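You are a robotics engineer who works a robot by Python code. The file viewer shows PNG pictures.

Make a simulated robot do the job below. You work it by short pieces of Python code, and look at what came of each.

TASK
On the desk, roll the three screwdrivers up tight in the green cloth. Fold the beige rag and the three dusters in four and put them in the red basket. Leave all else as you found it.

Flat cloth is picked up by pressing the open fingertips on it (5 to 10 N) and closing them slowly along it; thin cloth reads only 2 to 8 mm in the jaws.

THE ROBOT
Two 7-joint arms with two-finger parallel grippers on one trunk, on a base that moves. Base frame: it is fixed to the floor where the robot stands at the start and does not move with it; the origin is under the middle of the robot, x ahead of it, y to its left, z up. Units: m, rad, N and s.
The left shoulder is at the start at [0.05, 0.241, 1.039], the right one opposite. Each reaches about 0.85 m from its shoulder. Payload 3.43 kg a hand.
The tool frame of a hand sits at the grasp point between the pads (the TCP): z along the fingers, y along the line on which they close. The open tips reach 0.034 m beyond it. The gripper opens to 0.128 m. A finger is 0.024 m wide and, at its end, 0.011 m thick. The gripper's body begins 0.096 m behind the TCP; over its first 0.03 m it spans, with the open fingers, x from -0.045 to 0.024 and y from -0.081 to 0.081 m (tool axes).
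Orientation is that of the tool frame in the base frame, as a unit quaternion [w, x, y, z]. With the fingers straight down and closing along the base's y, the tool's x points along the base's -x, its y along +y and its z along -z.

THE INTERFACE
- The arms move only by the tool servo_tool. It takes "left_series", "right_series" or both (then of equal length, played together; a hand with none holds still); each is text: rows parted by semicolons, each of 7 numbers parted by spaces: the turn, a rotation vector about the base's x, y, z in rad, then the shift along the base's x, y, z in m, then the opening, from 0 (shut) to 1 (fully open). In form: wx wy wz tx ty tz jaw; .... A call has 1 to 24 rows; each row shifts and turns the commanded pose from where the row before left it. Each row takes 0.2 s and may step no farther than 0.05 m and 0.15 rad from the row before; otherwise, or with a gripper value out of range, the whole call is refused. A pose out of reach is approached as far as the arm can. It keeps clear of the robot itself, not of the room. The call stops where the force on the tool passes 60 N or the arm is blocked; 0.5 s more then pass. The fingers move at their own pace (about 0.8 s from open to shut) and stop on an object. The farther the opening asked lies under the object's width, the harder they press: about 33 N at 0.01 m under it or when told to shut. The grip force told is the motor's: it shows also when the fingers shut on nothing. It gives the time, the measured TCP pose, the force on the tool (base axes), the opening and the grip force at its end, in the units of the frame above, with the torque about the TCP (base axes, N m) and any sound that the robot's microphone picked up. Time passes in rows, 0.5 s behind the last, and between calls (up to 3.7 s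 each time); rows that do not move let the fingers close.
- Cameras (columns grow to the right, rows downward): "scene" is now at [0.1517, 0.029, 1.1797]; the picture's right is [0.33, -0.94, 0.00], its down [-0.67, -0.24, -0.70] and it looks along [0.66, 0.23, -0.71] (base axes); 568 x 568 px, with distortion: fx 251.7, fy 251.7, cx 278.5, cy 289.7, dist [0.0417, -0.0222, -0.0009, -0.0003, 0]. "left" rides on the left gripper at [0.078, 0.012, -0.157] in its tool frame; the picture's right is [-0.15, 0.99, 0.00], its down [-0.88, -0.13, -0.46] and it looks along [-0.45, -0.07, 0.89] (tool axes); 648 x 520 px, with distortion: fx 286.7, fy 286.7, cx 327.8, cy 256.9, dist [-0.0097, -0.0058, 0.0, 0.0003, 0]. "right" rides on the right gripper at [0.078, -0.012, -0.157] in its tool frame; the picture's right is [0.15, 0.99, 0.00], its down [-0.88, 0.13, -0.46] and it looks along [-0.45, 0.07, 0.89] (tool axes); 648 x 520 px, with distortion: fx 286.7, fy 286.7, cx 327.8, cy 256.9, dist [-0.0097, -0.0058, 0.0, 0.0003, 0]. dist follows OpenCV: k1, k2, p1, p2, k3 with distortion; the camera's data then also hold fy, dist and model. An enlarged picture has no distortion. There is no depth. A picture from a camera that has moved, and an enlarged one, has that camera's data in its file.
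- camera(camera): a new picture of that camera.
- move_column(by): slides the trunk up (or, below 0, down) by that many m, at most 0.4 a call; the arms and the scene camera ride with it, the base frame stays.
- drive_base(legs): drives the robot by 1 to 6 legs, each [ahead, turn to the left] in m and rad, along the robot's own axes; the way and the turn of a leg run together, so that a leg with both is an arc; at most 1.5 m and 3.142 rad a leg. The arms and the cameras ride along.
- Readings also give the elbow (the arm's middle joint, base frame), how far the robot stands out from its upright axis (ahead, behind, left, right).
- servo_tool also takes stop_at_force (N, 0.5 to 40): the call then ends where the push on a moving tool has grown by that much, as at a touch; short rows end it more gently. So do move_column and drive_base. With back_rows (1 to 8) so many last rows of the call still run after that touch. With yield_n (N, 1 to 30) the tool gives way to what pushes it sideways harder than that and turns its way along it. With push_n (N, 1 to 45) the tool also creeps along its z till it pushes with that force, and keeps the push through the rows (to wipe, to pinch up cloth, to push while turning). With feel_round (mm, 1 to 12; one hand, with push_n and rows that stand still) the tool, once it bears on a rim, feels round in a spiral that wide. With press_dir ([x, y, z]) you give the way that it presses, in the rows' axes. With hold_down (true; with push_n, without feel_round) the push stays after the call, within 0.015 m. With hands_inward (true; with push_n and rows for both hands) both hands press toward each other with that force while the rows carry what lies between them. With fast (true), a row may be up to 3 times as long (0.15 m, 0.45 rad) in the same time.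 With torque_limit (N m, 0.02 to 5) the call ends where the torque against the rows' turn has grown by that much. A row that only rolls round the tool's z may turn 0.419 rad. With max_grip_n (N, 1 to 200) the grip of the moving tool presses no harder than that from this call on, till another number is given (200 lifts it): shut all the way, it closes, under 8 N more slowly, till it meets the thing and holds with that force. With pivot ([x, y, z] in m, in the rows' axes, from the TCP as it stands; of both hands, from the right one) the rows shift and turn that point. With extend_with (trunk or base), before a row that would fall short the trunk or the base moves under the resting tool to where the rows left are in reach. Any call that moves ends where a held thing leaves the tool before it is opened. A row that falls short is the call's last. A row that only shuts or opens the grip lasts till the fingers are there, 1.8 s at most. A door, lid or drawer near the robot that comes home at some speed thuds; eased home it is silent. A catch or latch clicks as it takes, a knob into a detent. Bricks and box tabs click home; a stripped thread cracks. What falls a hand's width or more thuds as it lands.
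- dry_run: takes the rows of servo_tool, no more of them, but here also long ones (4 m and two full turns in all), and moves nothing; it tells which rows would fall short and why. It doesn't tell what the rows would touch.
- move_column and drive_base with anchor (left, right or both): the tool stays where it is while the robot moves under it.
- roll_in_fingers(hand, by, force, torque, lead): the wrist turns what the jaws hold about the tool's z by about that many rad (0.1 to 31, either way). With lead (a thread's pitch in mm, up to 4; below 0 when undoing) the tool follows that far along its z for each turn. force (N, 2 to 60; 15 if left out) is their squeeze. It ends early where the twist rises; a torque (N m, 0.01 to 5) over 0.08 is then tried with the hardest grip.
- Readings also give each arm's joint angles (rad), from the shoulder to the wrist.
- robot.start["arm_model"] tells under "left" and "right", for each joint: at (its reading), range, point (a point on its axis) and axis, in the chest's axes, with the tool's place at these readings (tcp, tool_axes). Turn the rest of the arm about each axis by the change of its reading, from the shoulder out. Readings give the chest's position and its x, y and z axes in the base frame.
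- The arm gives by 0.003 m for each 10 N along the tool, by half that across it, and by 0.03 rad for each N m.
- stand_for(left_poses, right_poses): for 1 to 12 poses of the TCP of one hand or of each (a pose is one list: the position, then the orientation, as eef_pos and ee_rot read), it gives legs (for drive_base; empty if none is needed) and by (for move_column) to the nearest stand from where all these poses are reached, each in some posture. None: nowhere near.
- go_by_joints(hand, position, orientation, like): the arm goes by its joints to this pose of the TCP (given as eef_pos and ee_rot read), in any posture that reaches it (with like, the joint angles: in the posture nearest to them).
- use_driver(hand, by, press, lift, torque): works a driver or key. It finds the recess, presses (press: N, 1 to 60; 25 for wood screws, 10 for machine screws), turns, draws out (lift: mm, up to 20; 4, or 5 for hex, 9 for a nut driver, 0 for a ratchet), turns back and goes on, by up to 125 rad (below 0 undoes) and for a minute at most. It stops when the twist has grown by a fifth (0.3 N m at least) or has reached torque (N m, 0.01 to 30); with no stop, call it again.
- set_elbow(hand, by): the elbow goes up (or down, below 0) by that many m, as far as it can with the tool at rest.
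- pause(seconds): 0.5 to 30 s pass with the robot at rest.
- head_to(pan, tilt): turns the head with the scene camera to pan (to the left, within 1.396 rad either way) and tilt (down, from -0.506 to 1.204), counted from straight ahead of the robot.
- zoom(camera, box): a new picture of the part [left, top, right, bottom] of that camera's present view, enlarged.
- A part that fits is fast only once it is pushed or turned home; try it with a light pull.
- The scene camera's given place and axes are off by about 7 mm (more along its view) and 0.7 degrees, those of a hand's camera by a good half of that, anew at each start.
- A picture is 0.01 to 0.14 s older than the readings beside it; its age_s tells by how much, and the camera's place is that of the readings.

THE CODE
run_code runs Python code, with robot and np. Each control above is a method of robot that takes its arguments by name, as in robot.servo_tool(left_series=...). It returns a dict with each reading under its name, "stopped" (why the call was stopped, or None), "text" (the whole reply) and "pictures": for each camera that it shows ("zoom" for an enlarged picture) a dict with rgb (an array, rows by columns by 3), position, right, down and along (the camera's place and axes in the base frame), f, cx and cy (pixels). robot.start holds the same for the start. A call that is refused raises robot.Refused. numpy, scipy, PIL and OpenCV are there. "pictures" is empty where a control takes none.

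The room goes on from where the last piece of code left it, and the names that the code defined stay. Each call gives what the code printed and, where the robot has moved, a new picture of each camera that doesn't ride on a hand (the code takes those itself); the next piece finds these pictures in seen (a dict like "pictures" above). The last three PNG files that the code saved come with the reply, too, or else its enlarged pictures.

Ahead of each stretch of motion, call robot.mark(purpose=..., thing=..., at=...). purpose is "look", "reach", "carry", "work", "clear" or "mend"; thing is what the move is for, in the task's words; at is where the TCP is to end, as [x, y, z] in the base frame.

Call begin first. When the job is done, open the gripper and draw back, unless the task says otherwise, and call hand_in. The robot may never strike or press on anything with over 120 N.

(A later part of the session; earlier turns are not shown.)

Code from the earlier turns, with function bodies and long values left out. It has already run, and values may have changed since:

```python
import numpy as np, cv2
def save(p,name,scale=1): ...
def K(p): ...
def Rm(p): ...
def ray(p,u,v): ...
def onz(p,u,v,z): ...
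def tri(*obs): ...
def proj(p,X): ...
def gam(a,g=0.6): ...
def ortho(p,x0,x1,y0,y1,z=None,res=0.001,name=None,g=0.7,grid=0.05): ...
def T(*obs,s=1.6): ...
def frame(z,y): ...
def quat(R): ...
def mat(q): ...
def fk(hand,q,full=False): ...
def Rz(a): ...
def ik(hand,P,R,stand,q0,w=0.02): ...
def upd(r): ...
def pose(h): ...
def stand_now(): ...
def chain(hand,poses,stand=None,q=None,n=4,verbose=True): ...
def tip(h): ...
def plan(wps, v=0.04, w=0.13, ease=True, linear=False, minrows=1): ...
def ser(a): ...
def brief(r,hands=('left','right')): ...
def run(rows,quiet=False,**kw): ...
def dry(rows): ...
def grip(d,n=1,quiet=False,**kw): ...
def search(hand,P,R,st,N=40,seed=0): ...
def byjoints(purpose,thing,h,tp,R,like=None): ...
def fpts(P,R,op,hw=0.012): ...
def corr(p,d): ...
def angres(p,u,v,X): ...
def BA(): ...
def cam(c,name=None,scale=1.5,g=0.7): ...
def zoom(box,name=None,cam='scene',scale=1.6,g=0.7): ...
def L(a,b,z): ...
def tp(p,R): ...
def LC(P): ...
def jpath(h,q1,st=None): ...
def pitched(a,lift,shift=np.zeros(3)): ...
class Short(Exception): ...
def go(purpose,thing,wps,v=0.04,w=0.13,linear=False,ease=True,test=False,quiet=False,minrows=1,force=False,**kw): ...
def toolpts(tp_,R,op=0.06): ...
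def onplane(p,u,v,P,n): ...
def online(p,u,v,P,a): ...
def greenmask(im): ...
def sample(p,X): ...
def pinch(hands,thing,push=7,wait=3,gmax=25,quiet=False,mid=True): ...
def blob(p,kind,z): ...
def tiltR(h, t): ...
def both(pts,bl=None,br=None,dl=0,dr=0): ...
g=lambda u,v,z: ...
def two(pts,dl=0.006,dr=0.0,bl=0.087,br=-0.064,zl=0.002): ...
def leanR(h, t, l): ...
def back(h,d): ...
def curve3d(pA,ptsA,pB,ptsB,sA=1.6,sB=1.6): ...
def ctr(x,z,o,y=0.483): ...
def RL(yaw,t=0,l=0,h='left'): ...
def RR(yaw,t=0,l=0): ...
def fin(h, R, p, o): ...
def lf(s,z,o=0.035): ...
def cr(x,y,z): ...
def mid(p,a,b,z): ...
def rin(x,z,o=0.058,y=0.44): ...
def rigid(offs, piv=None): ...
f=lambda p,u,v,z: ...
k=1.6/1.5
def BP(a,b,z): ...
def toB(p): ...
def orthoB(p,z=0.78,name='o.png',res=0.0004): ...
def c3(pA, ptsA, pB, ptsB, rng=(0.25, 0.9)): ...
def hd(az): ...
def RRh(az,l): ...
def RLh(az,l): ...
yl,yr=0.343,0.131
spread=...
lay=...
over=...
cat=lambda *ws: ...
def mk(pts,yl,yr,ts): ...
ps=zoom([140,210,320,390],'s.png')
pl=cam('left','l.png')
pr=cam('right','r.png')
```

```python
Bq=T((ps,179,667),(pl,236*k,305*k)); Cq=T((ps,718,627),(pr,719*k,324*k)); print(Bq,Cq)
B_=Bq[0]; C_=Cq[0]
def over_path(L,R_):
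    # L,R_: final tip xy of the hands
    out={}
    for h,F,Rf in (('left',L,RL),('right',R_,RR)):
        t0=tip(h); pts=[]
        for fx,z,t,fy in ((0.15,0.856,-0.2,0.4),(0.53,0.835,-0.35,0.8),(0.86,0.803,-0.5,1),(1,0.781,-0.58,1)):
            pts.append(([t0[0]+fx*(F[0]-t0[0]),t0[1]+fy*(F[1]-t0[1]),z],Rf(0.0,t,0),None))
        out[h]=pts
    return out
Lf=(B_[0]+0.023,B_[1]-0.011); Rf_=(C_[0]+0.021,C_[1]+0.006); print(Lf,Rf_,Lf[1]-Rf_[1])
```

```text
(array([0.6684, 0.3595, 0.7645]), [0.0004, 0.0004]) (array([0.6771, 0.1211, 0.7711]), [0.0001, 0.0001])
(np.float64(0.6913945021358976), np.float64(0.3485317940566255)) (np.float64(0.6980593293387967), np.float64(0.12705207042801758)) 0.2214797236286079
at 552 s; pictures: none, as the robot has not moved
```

```python
r=go('work','pink duster',over_path((0.692,0.347),(0.698,0.128)),v=0.02)
ps=zoom([150,240,310,400],'s.png'); zl=zoom([240,140,440,300],'l.png',cam='left'); zr=zoom([220,140,420,300],'r.png',cam='right')
```

```text
left tip [0.6921 0.3468 0.7808] z [ 0.54 -0.01 -0.84] y [0.84 0.   0.54] F [0.9, -0.6, -0.4] open 0.0019 grip 28.7 q [ 1.56  0.86 -2.03  2.23  0.64 -1.15  0.04] elb [0.471, 0.617, 1.119]
right tip [0.6988 0.1285 0.7815] z [ 0.55  0.   -0.84] y [-0.84  0.   -0.55] F [1.6, -1.5, 0.1] open 0.0019 grip 32.9 q [ 0.89  0.32 -1.32  2.   -2.76  1.78  3.01] elb [0.536, -0.165, 0.945]
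t 555.5 stopped None chest z 1.1309 ["left joints allow a turn about the tool's z of: [3.491, -4.363]", "right joints allow a turn about the tool's z of: [0.0, -6.283]", 'stops so far: 2']
at 556 s; pictures: scene, s.png, l.png, r.png
```

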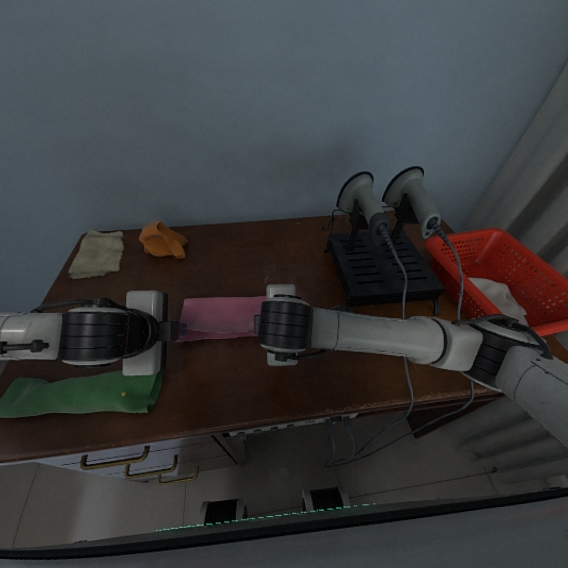

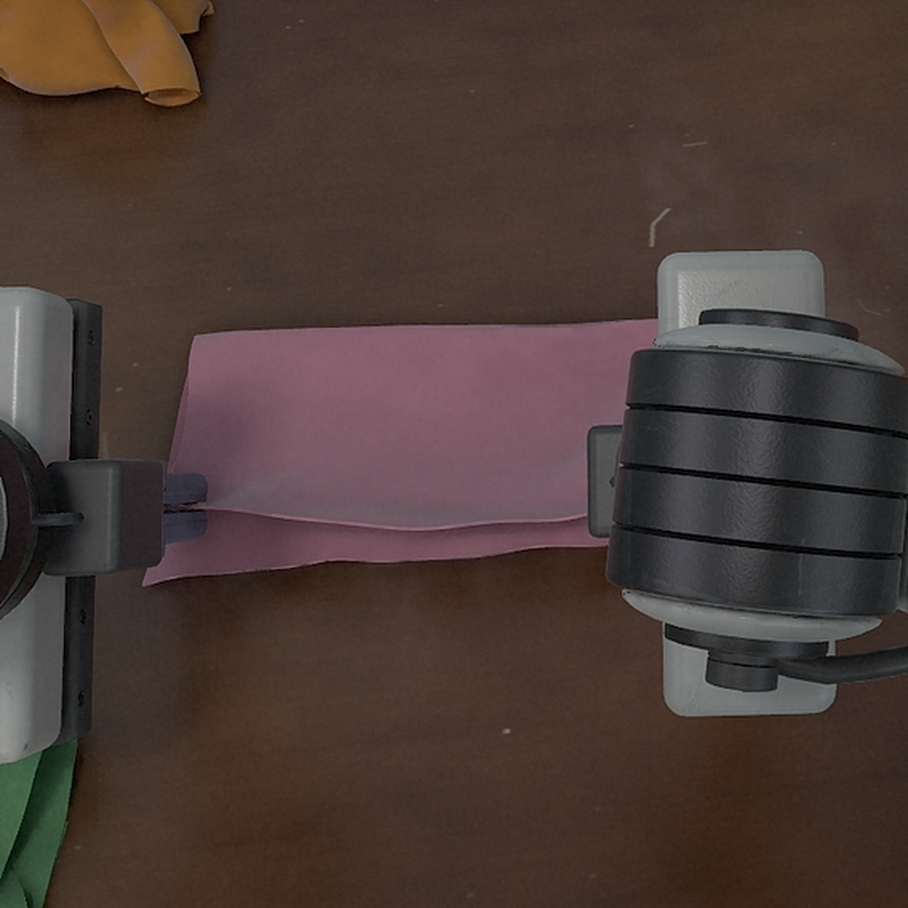

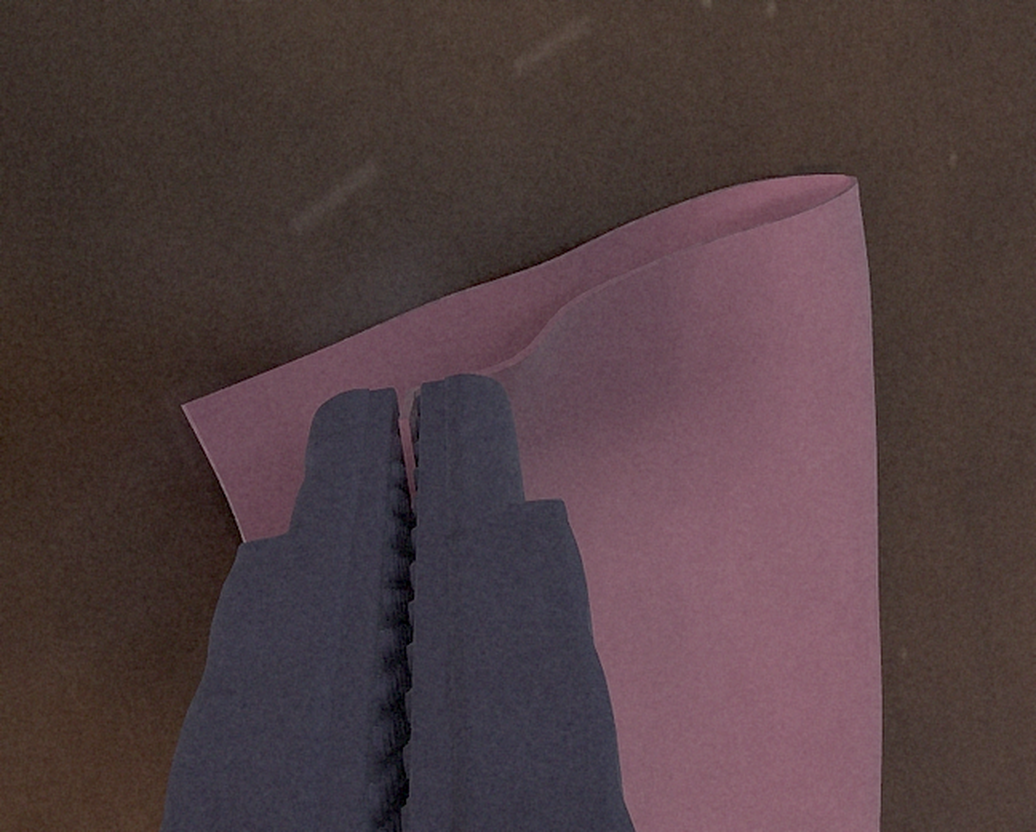

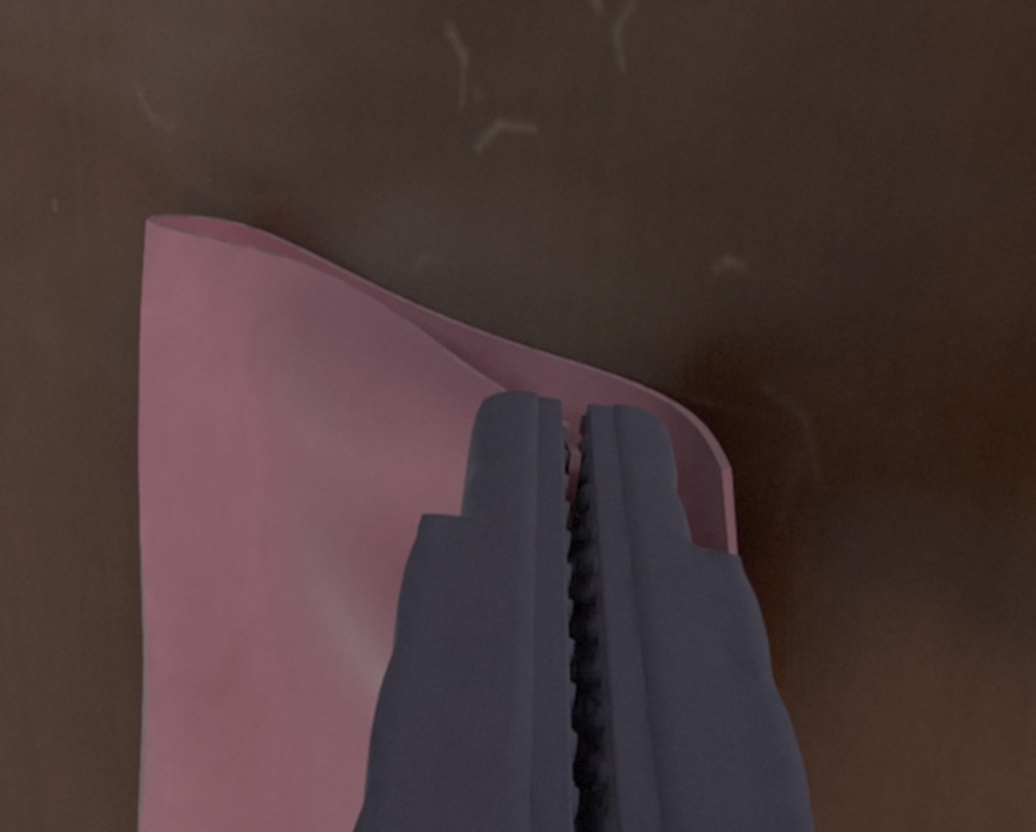

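```python
print('B',f(zl,182,405,0.764),'foldL',f(zl,857,178,0.767),'foldR',f(zr,147,218,0.767),'C',f(zr,730,468,0.771))
r=go('work','pink duster',{'left':[([0.691,0.349,0.778],None,None)],'right':[([0.697,0.127,0.779],RR(0.03,-0.56,0),None)]},v=0.01,quiet=True)
robot.mark(purpose='clear',thing='pink duster',at=[float(x) for x in pose('left')[0]])
grip({'left':0.025,'right':0.025},max_grip_n=200,quiet=True)
r=go('clear','pink duster',{'left':[([0.664,0.349,0.808],RL(0,-0.5,0),None),([0.69,0.39,0.87],RL(0,-0.1,0.3),0.02)],
   'right':[([0.669,0.127,0.808],RR(0.1,-0.5,0),None),([0.69,0.15,0.885],RR(0.5,-0.1,0.0),0.04)]},v=0.03)
ps=zoom([150,240,310,400],'s.png'); pl=cam('left','l.png'); pr=cam('right','r.png')
```

```text
B [0.6676 0.3597 0.764 ] foldL [0.7916 0.3609 0.767 ] foldR [0.7945 0.1158 0.767 ] C [0.6788 0.1223 0.771 ]
left tip [0.6899 0.3902 0.8702] z [ 0.1  -0.29 -0.95] y [1.   0.03 0.09] F [-1.1, 1.3, -1.1] open 0.0209 grip 0.0 q [ 1.76  1.04 -1.83  1.82  1.82 -1.19 -0.88] elb [0.425, 0.649, 1.16]
right tip [0.6898 0.1499 0.8849] z [ 0.09  0.05 -0.99] y [-0.87 -0.48 -0.1 ] F [0.7, -0.9, -1.7] open 0.0399 grip 0.0 q [ 1.31  0.25 -1.19  1.67 -1.88  1.83  2.44] elb [0.595, -0.141, 1.061]
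t 559.4 stopped None chest z 1.1316 ["left joints allow a turn about the tool's z of: [2.094, -4.014]", "right joints allow a turn about the tool's z of: [0.524, -5.411]", 'stops so far: 2']
at 559 s; pictures: scene, s.png, l.png, r.png
```

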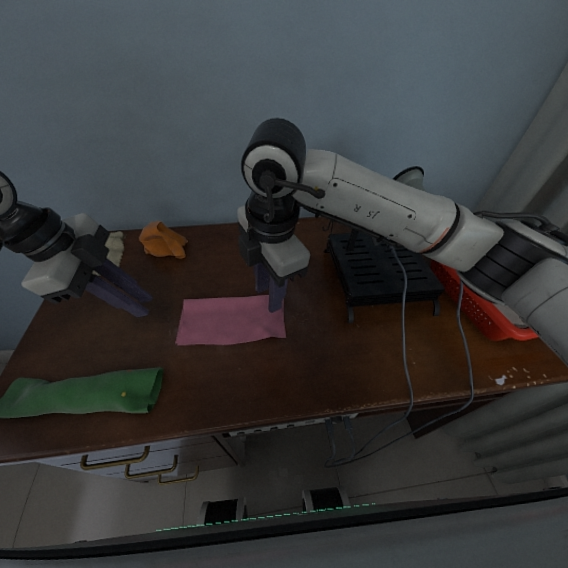

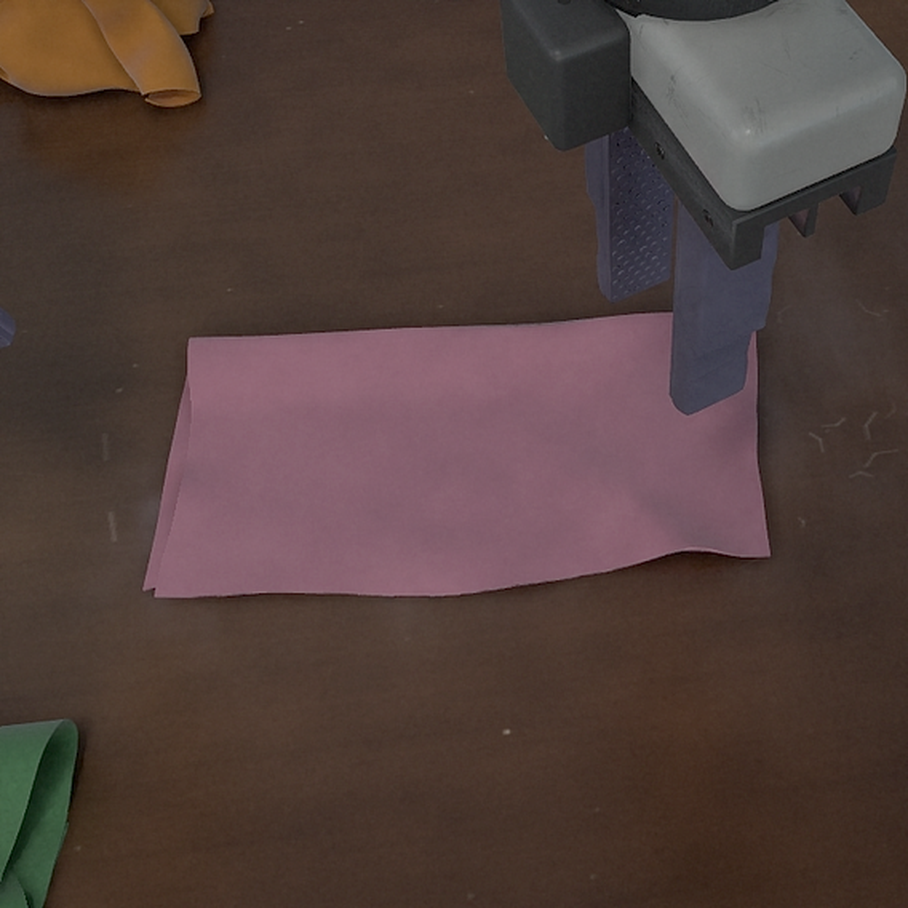

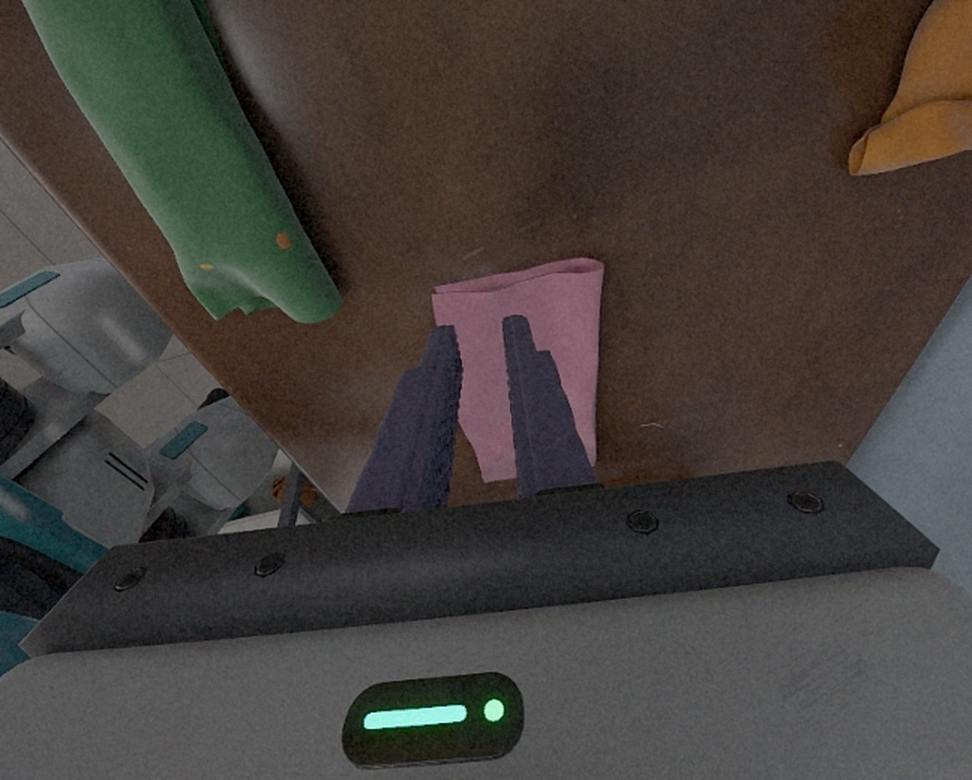

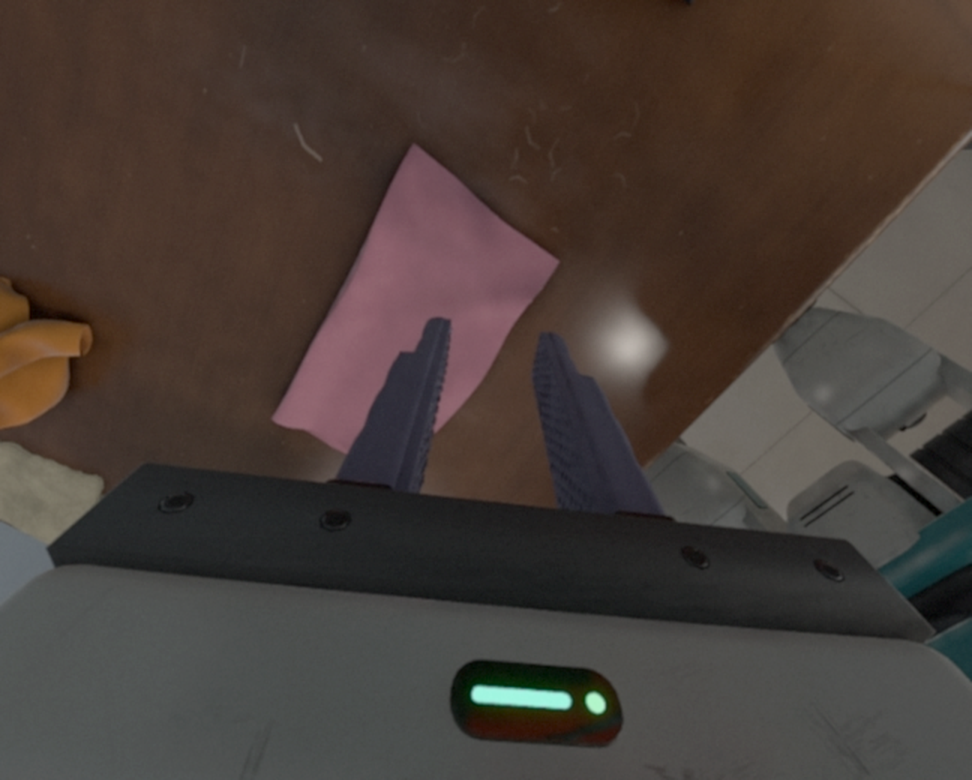

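```python
print(f(ps,145,590,0.763),f(ps,155,597,0.764),f(ps,189,338,0.767),f(ps,769,556,0.765),onz(pr,414/1.5,144/1.5,0.767),f(ps,450,596,0.764),f(ps,470,325,0.767))
wp={'right':[([0.725,0.215,0.84],RR(1.2,0,0),0.07),([0.738,0.24,0.80],RR(np.pi/2,0,0),0.074)],'left':[([0.71,0.42,0.885],RL(0.1,-0.1,0.35),0.03),([0.74,0.45,0.90],RL(0.2,-0.1,0.35),0.035)]}
r=go('reach','pink duster',wp,v=0.03,w=0.14)
```

```text
[0.6648 0.3596 0.763 ] [0.6611 0.3546 0.764 ] [0.7876 0.3668 0.767 ] [0.671  0.1142 0.765 ] [0.7953 0.1125 0.767 ] [0.6579 0.2397 0.764 ] [0.7912 0.2424 0.767 ]
right tip [0.7373 0.2402 0.7991] z [-0.   -0.01 -1.  ] y [-0.   -1.    0.01] F [1.6, -0.2, -0.4] open 0.0729 grip 0.2 q [ 1.37 -0.14 -1.45  0.94 -1.81  1.58  1.12] elb [0.59, -0.02, 1.074]
left tip [0.7401 0.4495 0.8995] z [ 0.17 -0.32 -0.93] y [0.97 0.23 0.1 ] F [0.2, 0.6, -1.3] open 0.033 grip 0.0 q [ 1.8   1.06 -1.82  1.6   1.91 -1.22 -0.93] elb [0.418, 0.652, 1.165]
t 561.9 stopped None chest z 1.1309 ["left joints allow a turn about the tool's z of: [2.094, -4.014]", "right joints allow a turn about the tool's z of: [1.92, -4.014]", 'stops so far: 2']
at 562 s; pictures: scene
```

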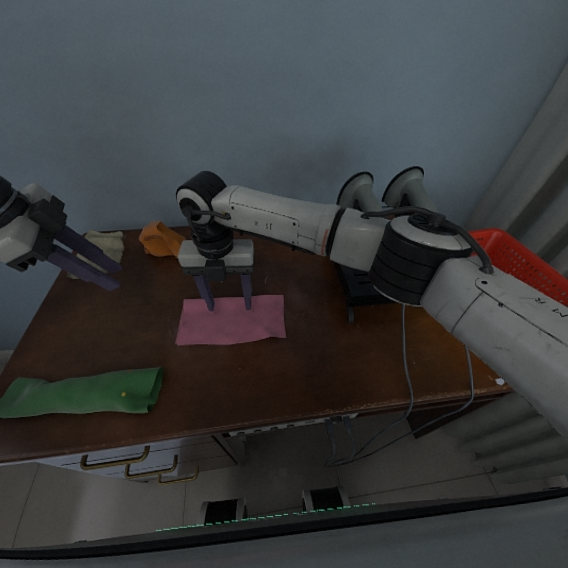

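```python
r=go('reach','pink duster',{'right':[([0.736,0.2395,0.766],None,None)]},v=0.015,quiet=True)
r=pinch(['right'],'pink duster',push=8.5,wait=2,gmax=12)
ps=zoom([170,250,300,380],'s.png'); zr=zoom([200,120,460,330],'r.png',cam='right')
```

```text
right tip [0.7374 0.2415 0.7622] z [ 0.  0. -1.] y [ 0. -1. -0.] F [0.3, -0.2, 8.6] open 0.0128 grip 9.9 q [ 1.32 -0.14 -1.49  0.91 -1.84  1.5   1.11] elb [0.586, -0.018, 1.056]
t 569.5 stopped None chest z 1.131 ["right joints allow a turn about the tool's z of: [1.92, -4.014]", 'stops so far: 2']
at 570 s; pictures: scene, s.png, r.png
```

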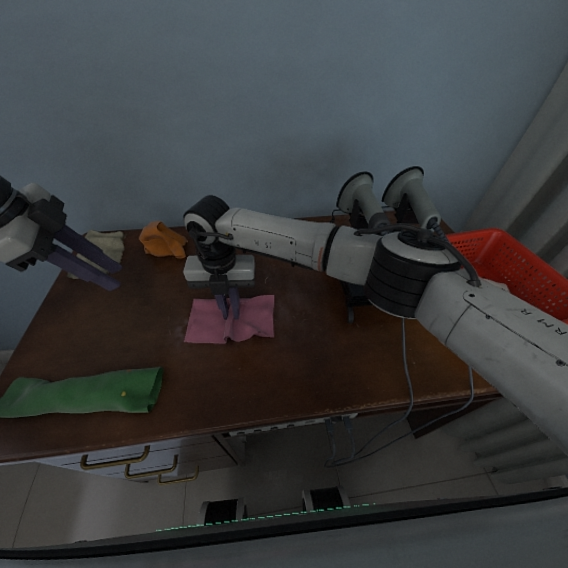

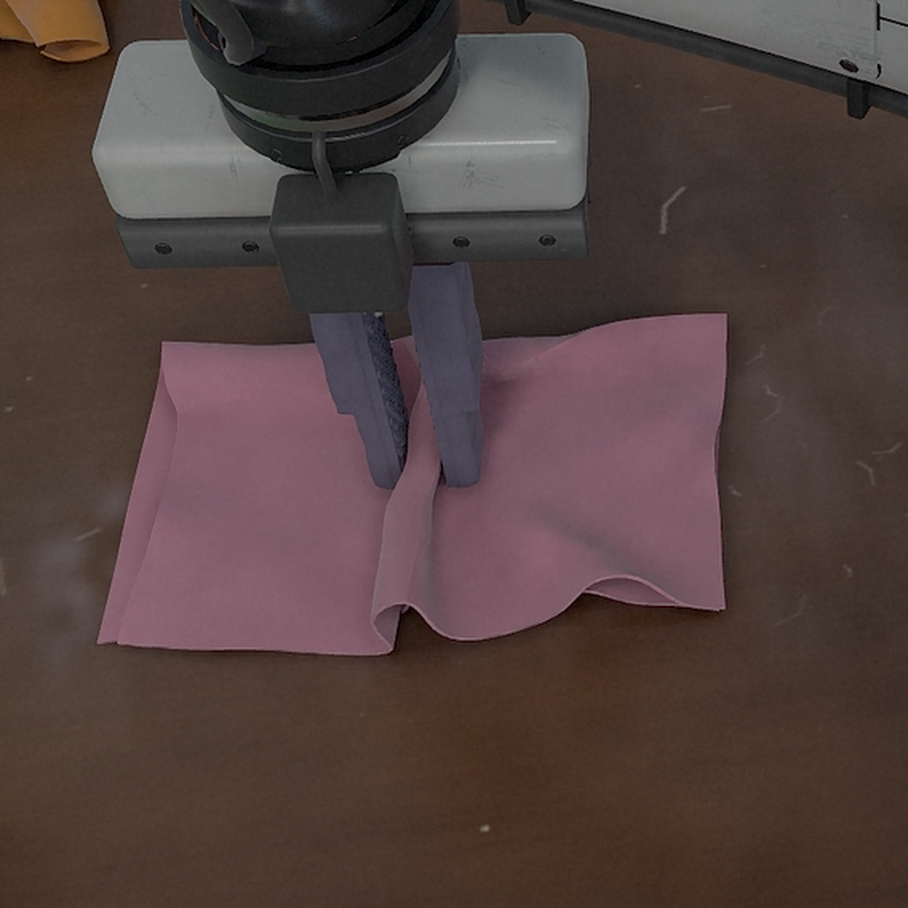

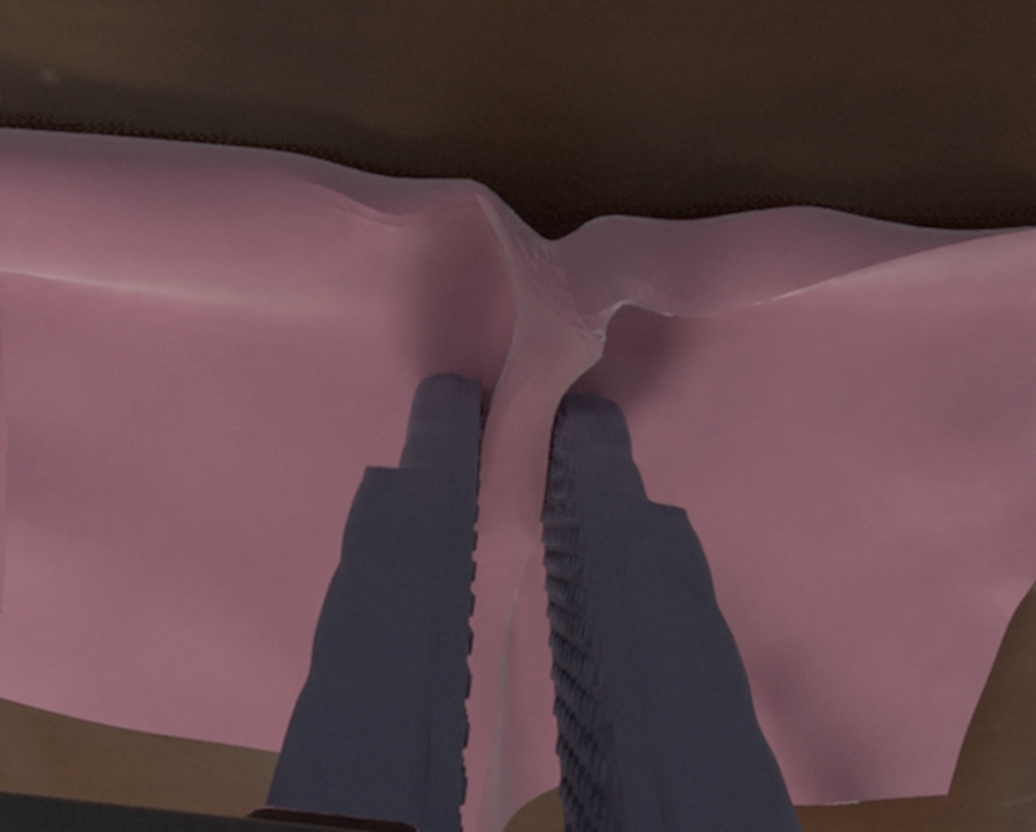

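```python
grip({'right':0},max_grip_n=25)
r=go('work','pink duster',{'right':[([0.737,0.2415,0.80],None,None),([0.72,0.235,0.90],RR(1.45,0,0),None)]},v=[0.012,0.03])
ps=zoom([180,240,290,350],'s.png'); zr=zoom([240,90,440,270],'r.png',cam='right'); pl=cam('left','l.png')
```

```text
right tip [0.7375 0.2415 0.7622] z [ 0. -0. -1.] y [ 0.01 -1.    0.  ] F [0.5, 0.7, 9.7] open 0.0117 grip 20.4 q [ 1.32 -0.15 -1.49  0.9  -1.84  1.51  1.1 ] elb [0.585, -0.016, 1.057]
t 570.4 stopped None chest z 1.131 ["right joints allow a turn about the tool's z of: [1.92, -4.014]", 'stops so far: 2']
right tip [0.7189 0.2326 0.8951] z [ 0. -0. -1.] y [-0.13 -0.99  0.  ] F [1.5, -1.2, -1.5] open 0.0116 grip 19.4 q [ 1.52 -0.07 -1.36  1.11 -1.71  1.74  1.35] elb [0.6, -0.039, 1.118]
t 572.6 stopped None chest z 1.131 ["right joints allow a turn about the tool's z of: [1.571, -4.363]", 'stops so far: 2']
at 573 s; pictures: scene, s.png, r.png, l.png
```

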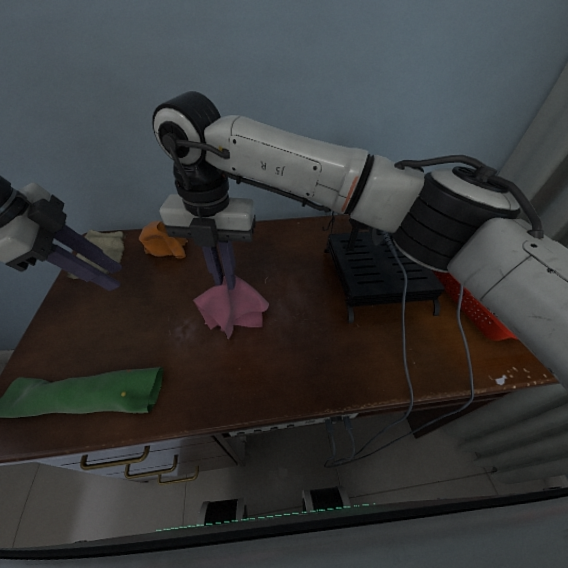

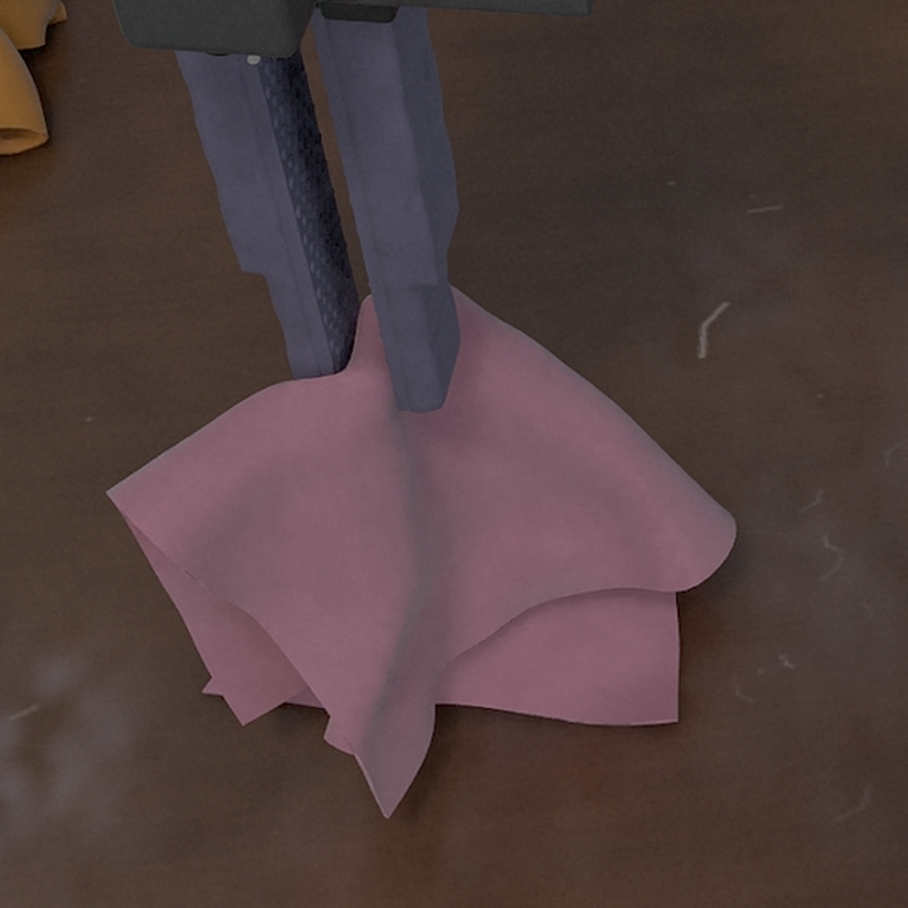

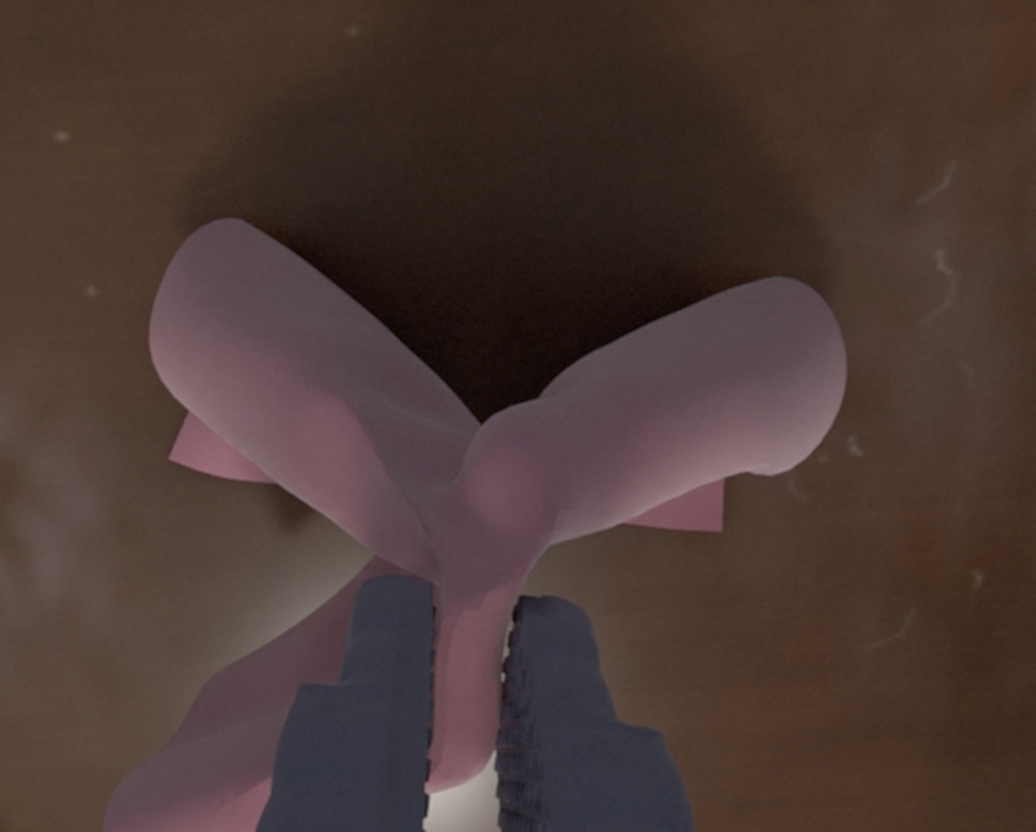

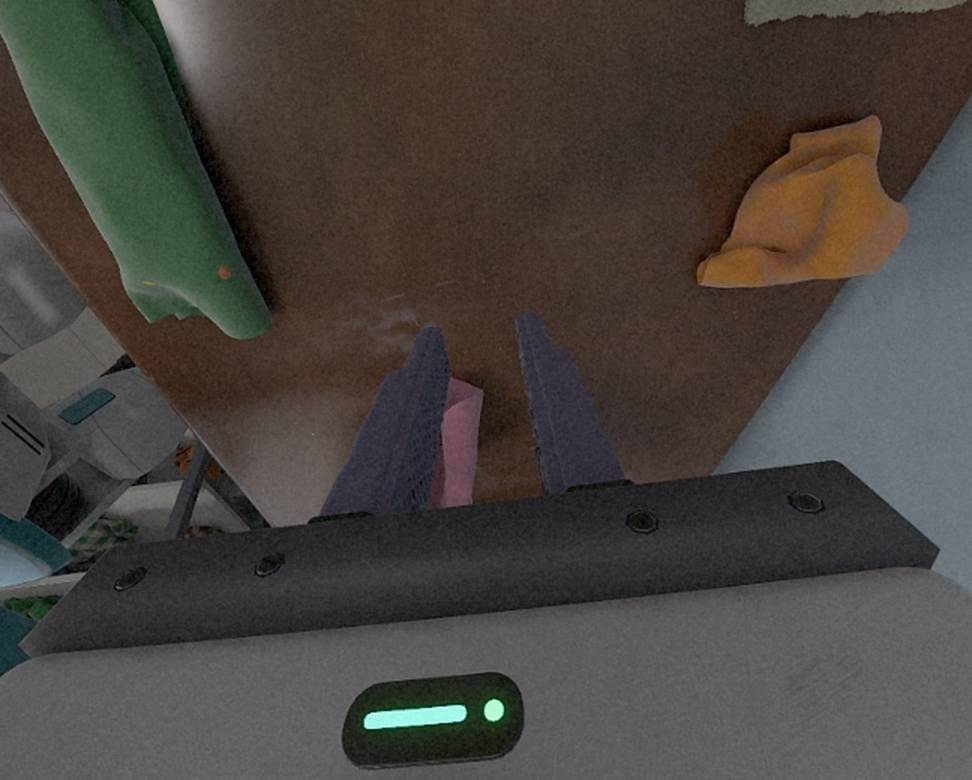

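```python
wp={'right':[([0.71,0.225,1.0],RR(1.45,0,0),None),([0.71,0.215,1.09],RR(1.45,0,0),None)],
    'left':[([0.71,0.44,0.93],RL(0.2,0,0.7),0.03),([0.68,0.41,0.95],RL(0.2,0,1.05),0.03)]}
r=go('mend','pink duster',wp,v=0.04)
ps=zoom([160,170,310,320],'s.png'); zl=zoom([225,150,425,335],'l.png',cam='left'); zr=zoom([220,90,460,330],'r.png',cam='right')
```

```text
right tip [0.7104 0.2151 1.0902] z [-0.01  0.   -1.  ] y [-0.12 -0.99  0.  ] F [0.3, -0.2, -2.3] open 0.0116 grip 19.5 q [ 2.03 -0.11 -1.51  0.87 -1.22  1.87  1.22] elb [0.566, -0.03, 1.266]
left tip [0.6807 0.4105 0.9511] z [ 0.18 -0.85 -0.5 ] y [0.98 0.2  0.  ] F [1.1, 1.0, -1.0] open 0.0299 grip 0.1 q [ 1.54  1.35 -1.68  1.62  2.61 -1.14 -1.48] elb [0.339, 0.685, 1.126]
t 575.1 stopped None chest z 1.1305 ["left joints allow a turn about the tool's z of: [1.571, -4.538]", "right joints allow a turn about the tool's z of: [1.92, -4.189]", 'stops so far: 2']
at 576 s; pictures: scene, s.png, l.png, r.png
```

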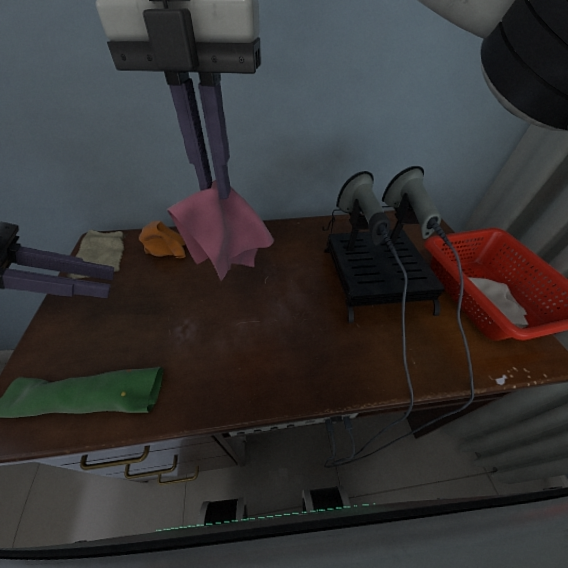

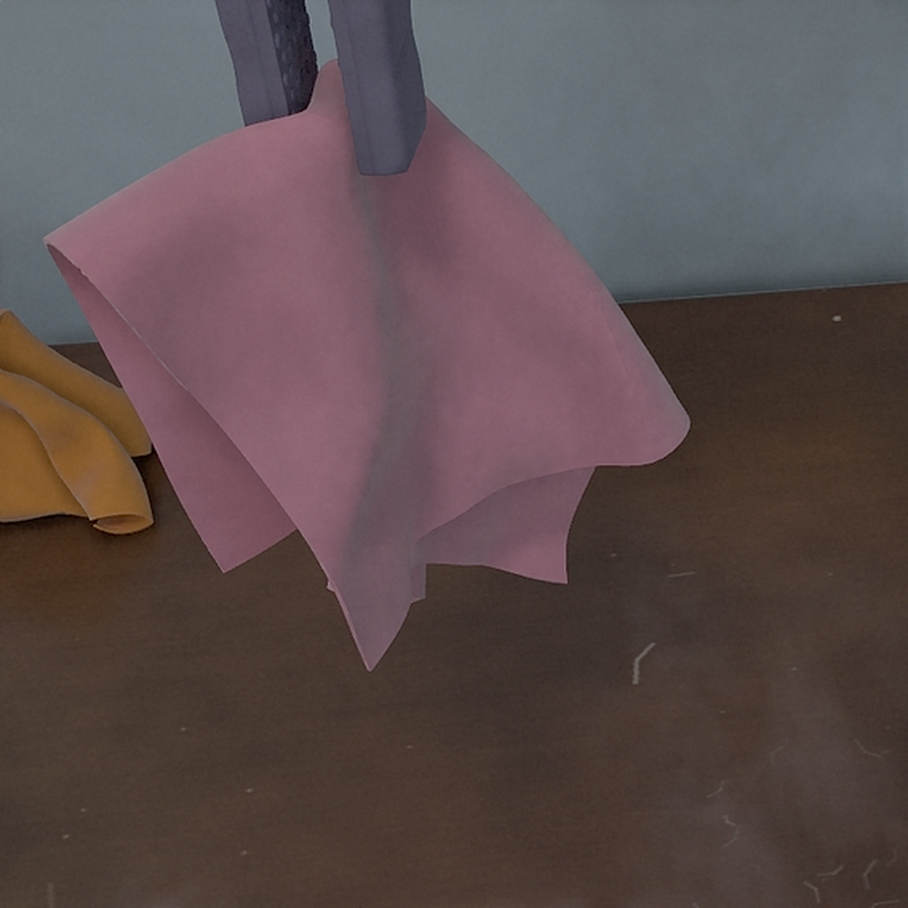

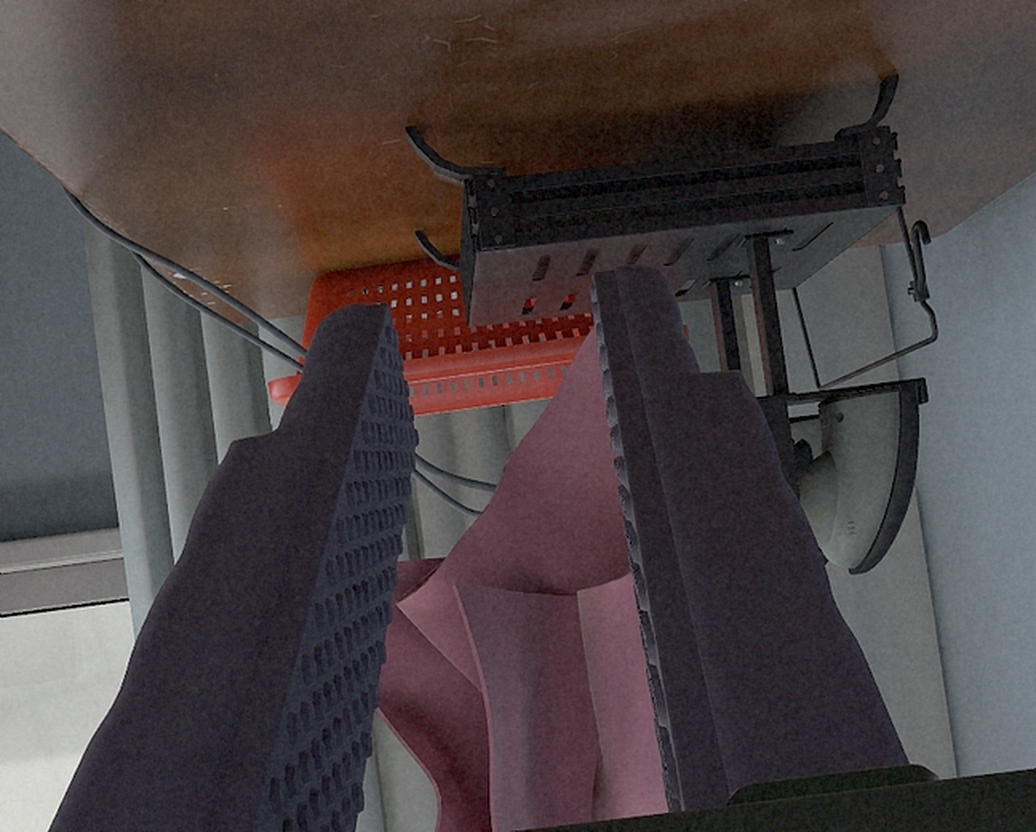

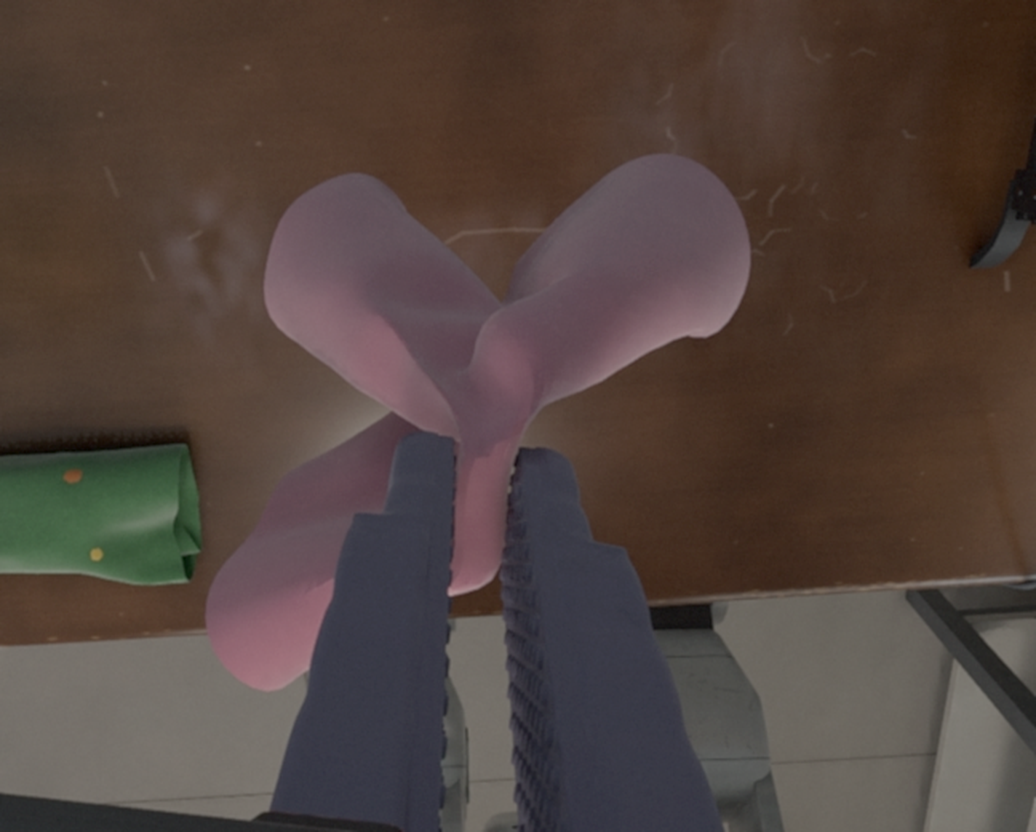

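```python
for a_ in [(223,572),(369,670),(567,583),(330,585),(47,242),(425,598)]:
    for b_ in [(455,587),(397,603),(600,330),(578,592)]:
        x,e=T((ps,*a_),(zl,*b_))
        if max(e)<0.004: print(a_,b_,x.round(4),e)
print(T((ps,47,242),(zr,262,688)))
pl=cam('left','l.png')
```

```text
(223, 572) (455, 587) [0.6796 0.2613 0.9885] [0.0001, 0.0001]
(567, 583) (397, 603) [0.6662 0.1703 0.994 ] [0.0007, 0.0007]
(567, 583) (600, 330) [0.7478 0.1783 0.9115] [0.0028, 0.0028]
(330, 585) (455, 587) [0.6795 0.2339 0.9871] [0.0028, 0.0028]
(330, 585) (397, 603) [0.6658 0.2305 0.9933] [0.0023, 0.0023]
(425, 598) (397, 603) [0.6648 0.2067 0.9923] [0.0001, 0.0001]
(425, 598) (600, 330) [0.7374 0.2233 0.918 ] [0.0015, 0.0015]
(array([0.6638, 0.2647, 1.0956]), [0.0035, 0.0035])
at 576 s; pictures: l.png
```

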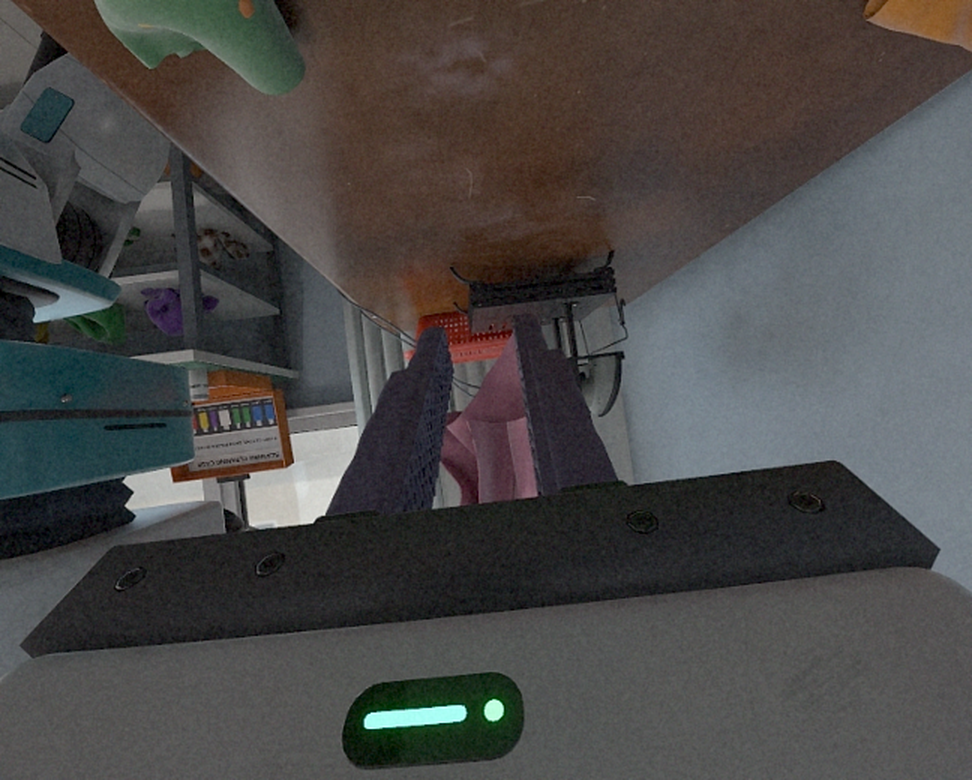

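```python
for a_ in [(47,242),(689,425),(369,670),(223,572),(567,583)]:
    for b_ in [(268,290),(350,175),(748,260),(700,335),(670,155),(207,620),(262,688)]:
        x,e=T((ps,*a_),(zr,*b_))
        if max(e)<0.005: print(a_,b_,x.round(4),e)
ps2=zoom([190,225,270,290],'s.png'); zl2=zoom([280,215,370,335],'l.png',cam='left',g=0.55)
```

```text
(47, 242) (207, 620) [0.6777 0.2742 1.0877] [0.0002, 0.0002]
(47, 242) (262, 688) [0.6638 0.2647 1.0956] [0.0035, 0.0035]
(689, 425) (748, 260) [0.7427 0.1374 0.9839] [0.0002, 0.0002]
(223, 572) (268, 290) [0.7237 0.2812 0.9466] [0.0023, 0.0023]
at 576 s; pictures: s.png, l.png
```

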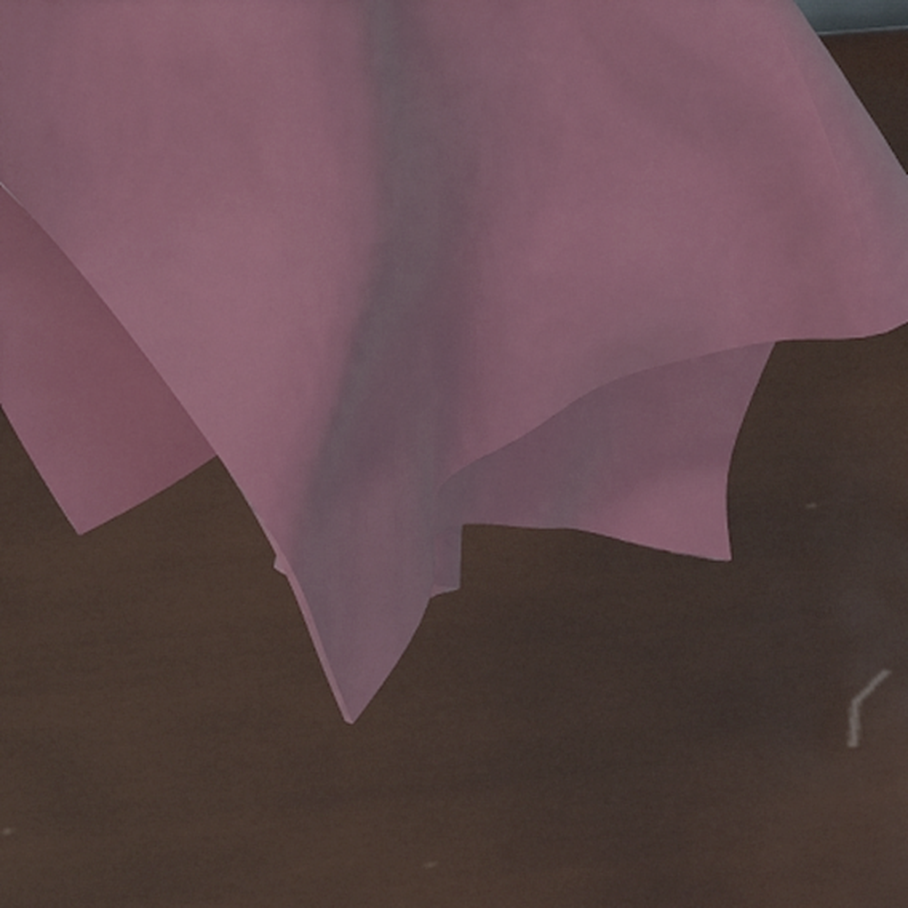

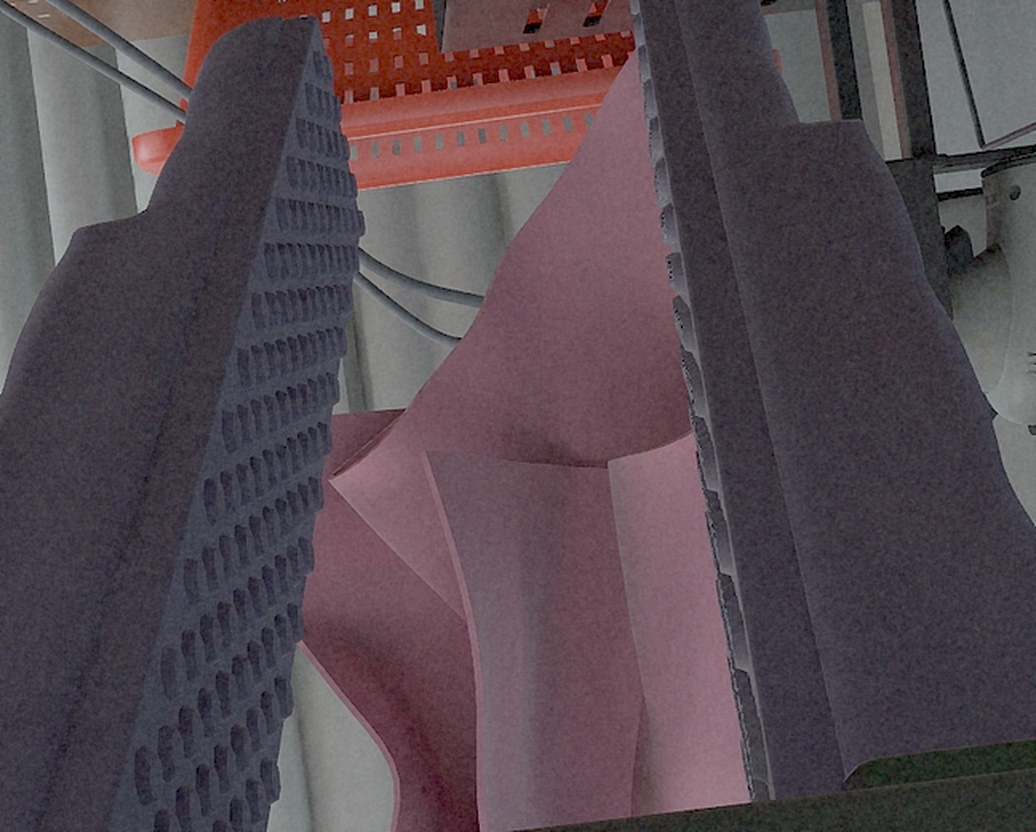

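```python
print(T((ps2,80,534),(zl2,427,452)))
print('lower'); e2=c3(ps2,[(110,520),(150,497),(190,472),(215,456)],zl2,[(427,452),(500,459),(560,465),(610,465),(650,452),(693,435)])
print('up'); e1=c3(ps2,[(55,495),(30,452),(3,408)],zl2,[(427,452),(445,530),(465,610),(478,680),(480,830)])
```

```text
(array([0.6807, 0.2617, 0.9882]), [0.0, 0.0])
lower
   [0.6828 0.2577 0.9888] 0.4
   [0.6867 0.2526 0.9894] 0.7
   [0.6904 0.2473 0.9906] 0.4
   [0.6933 0.2441 0.991 ] 0.5
up
   [0.6814 0.2636 0.9951] 0.6
   [0.682  0.2653 1.0026] 0.2
   [0.6828 0.2672 1.0099] 0.3
at 576 s; pictures: none, as the robot has not moved
```

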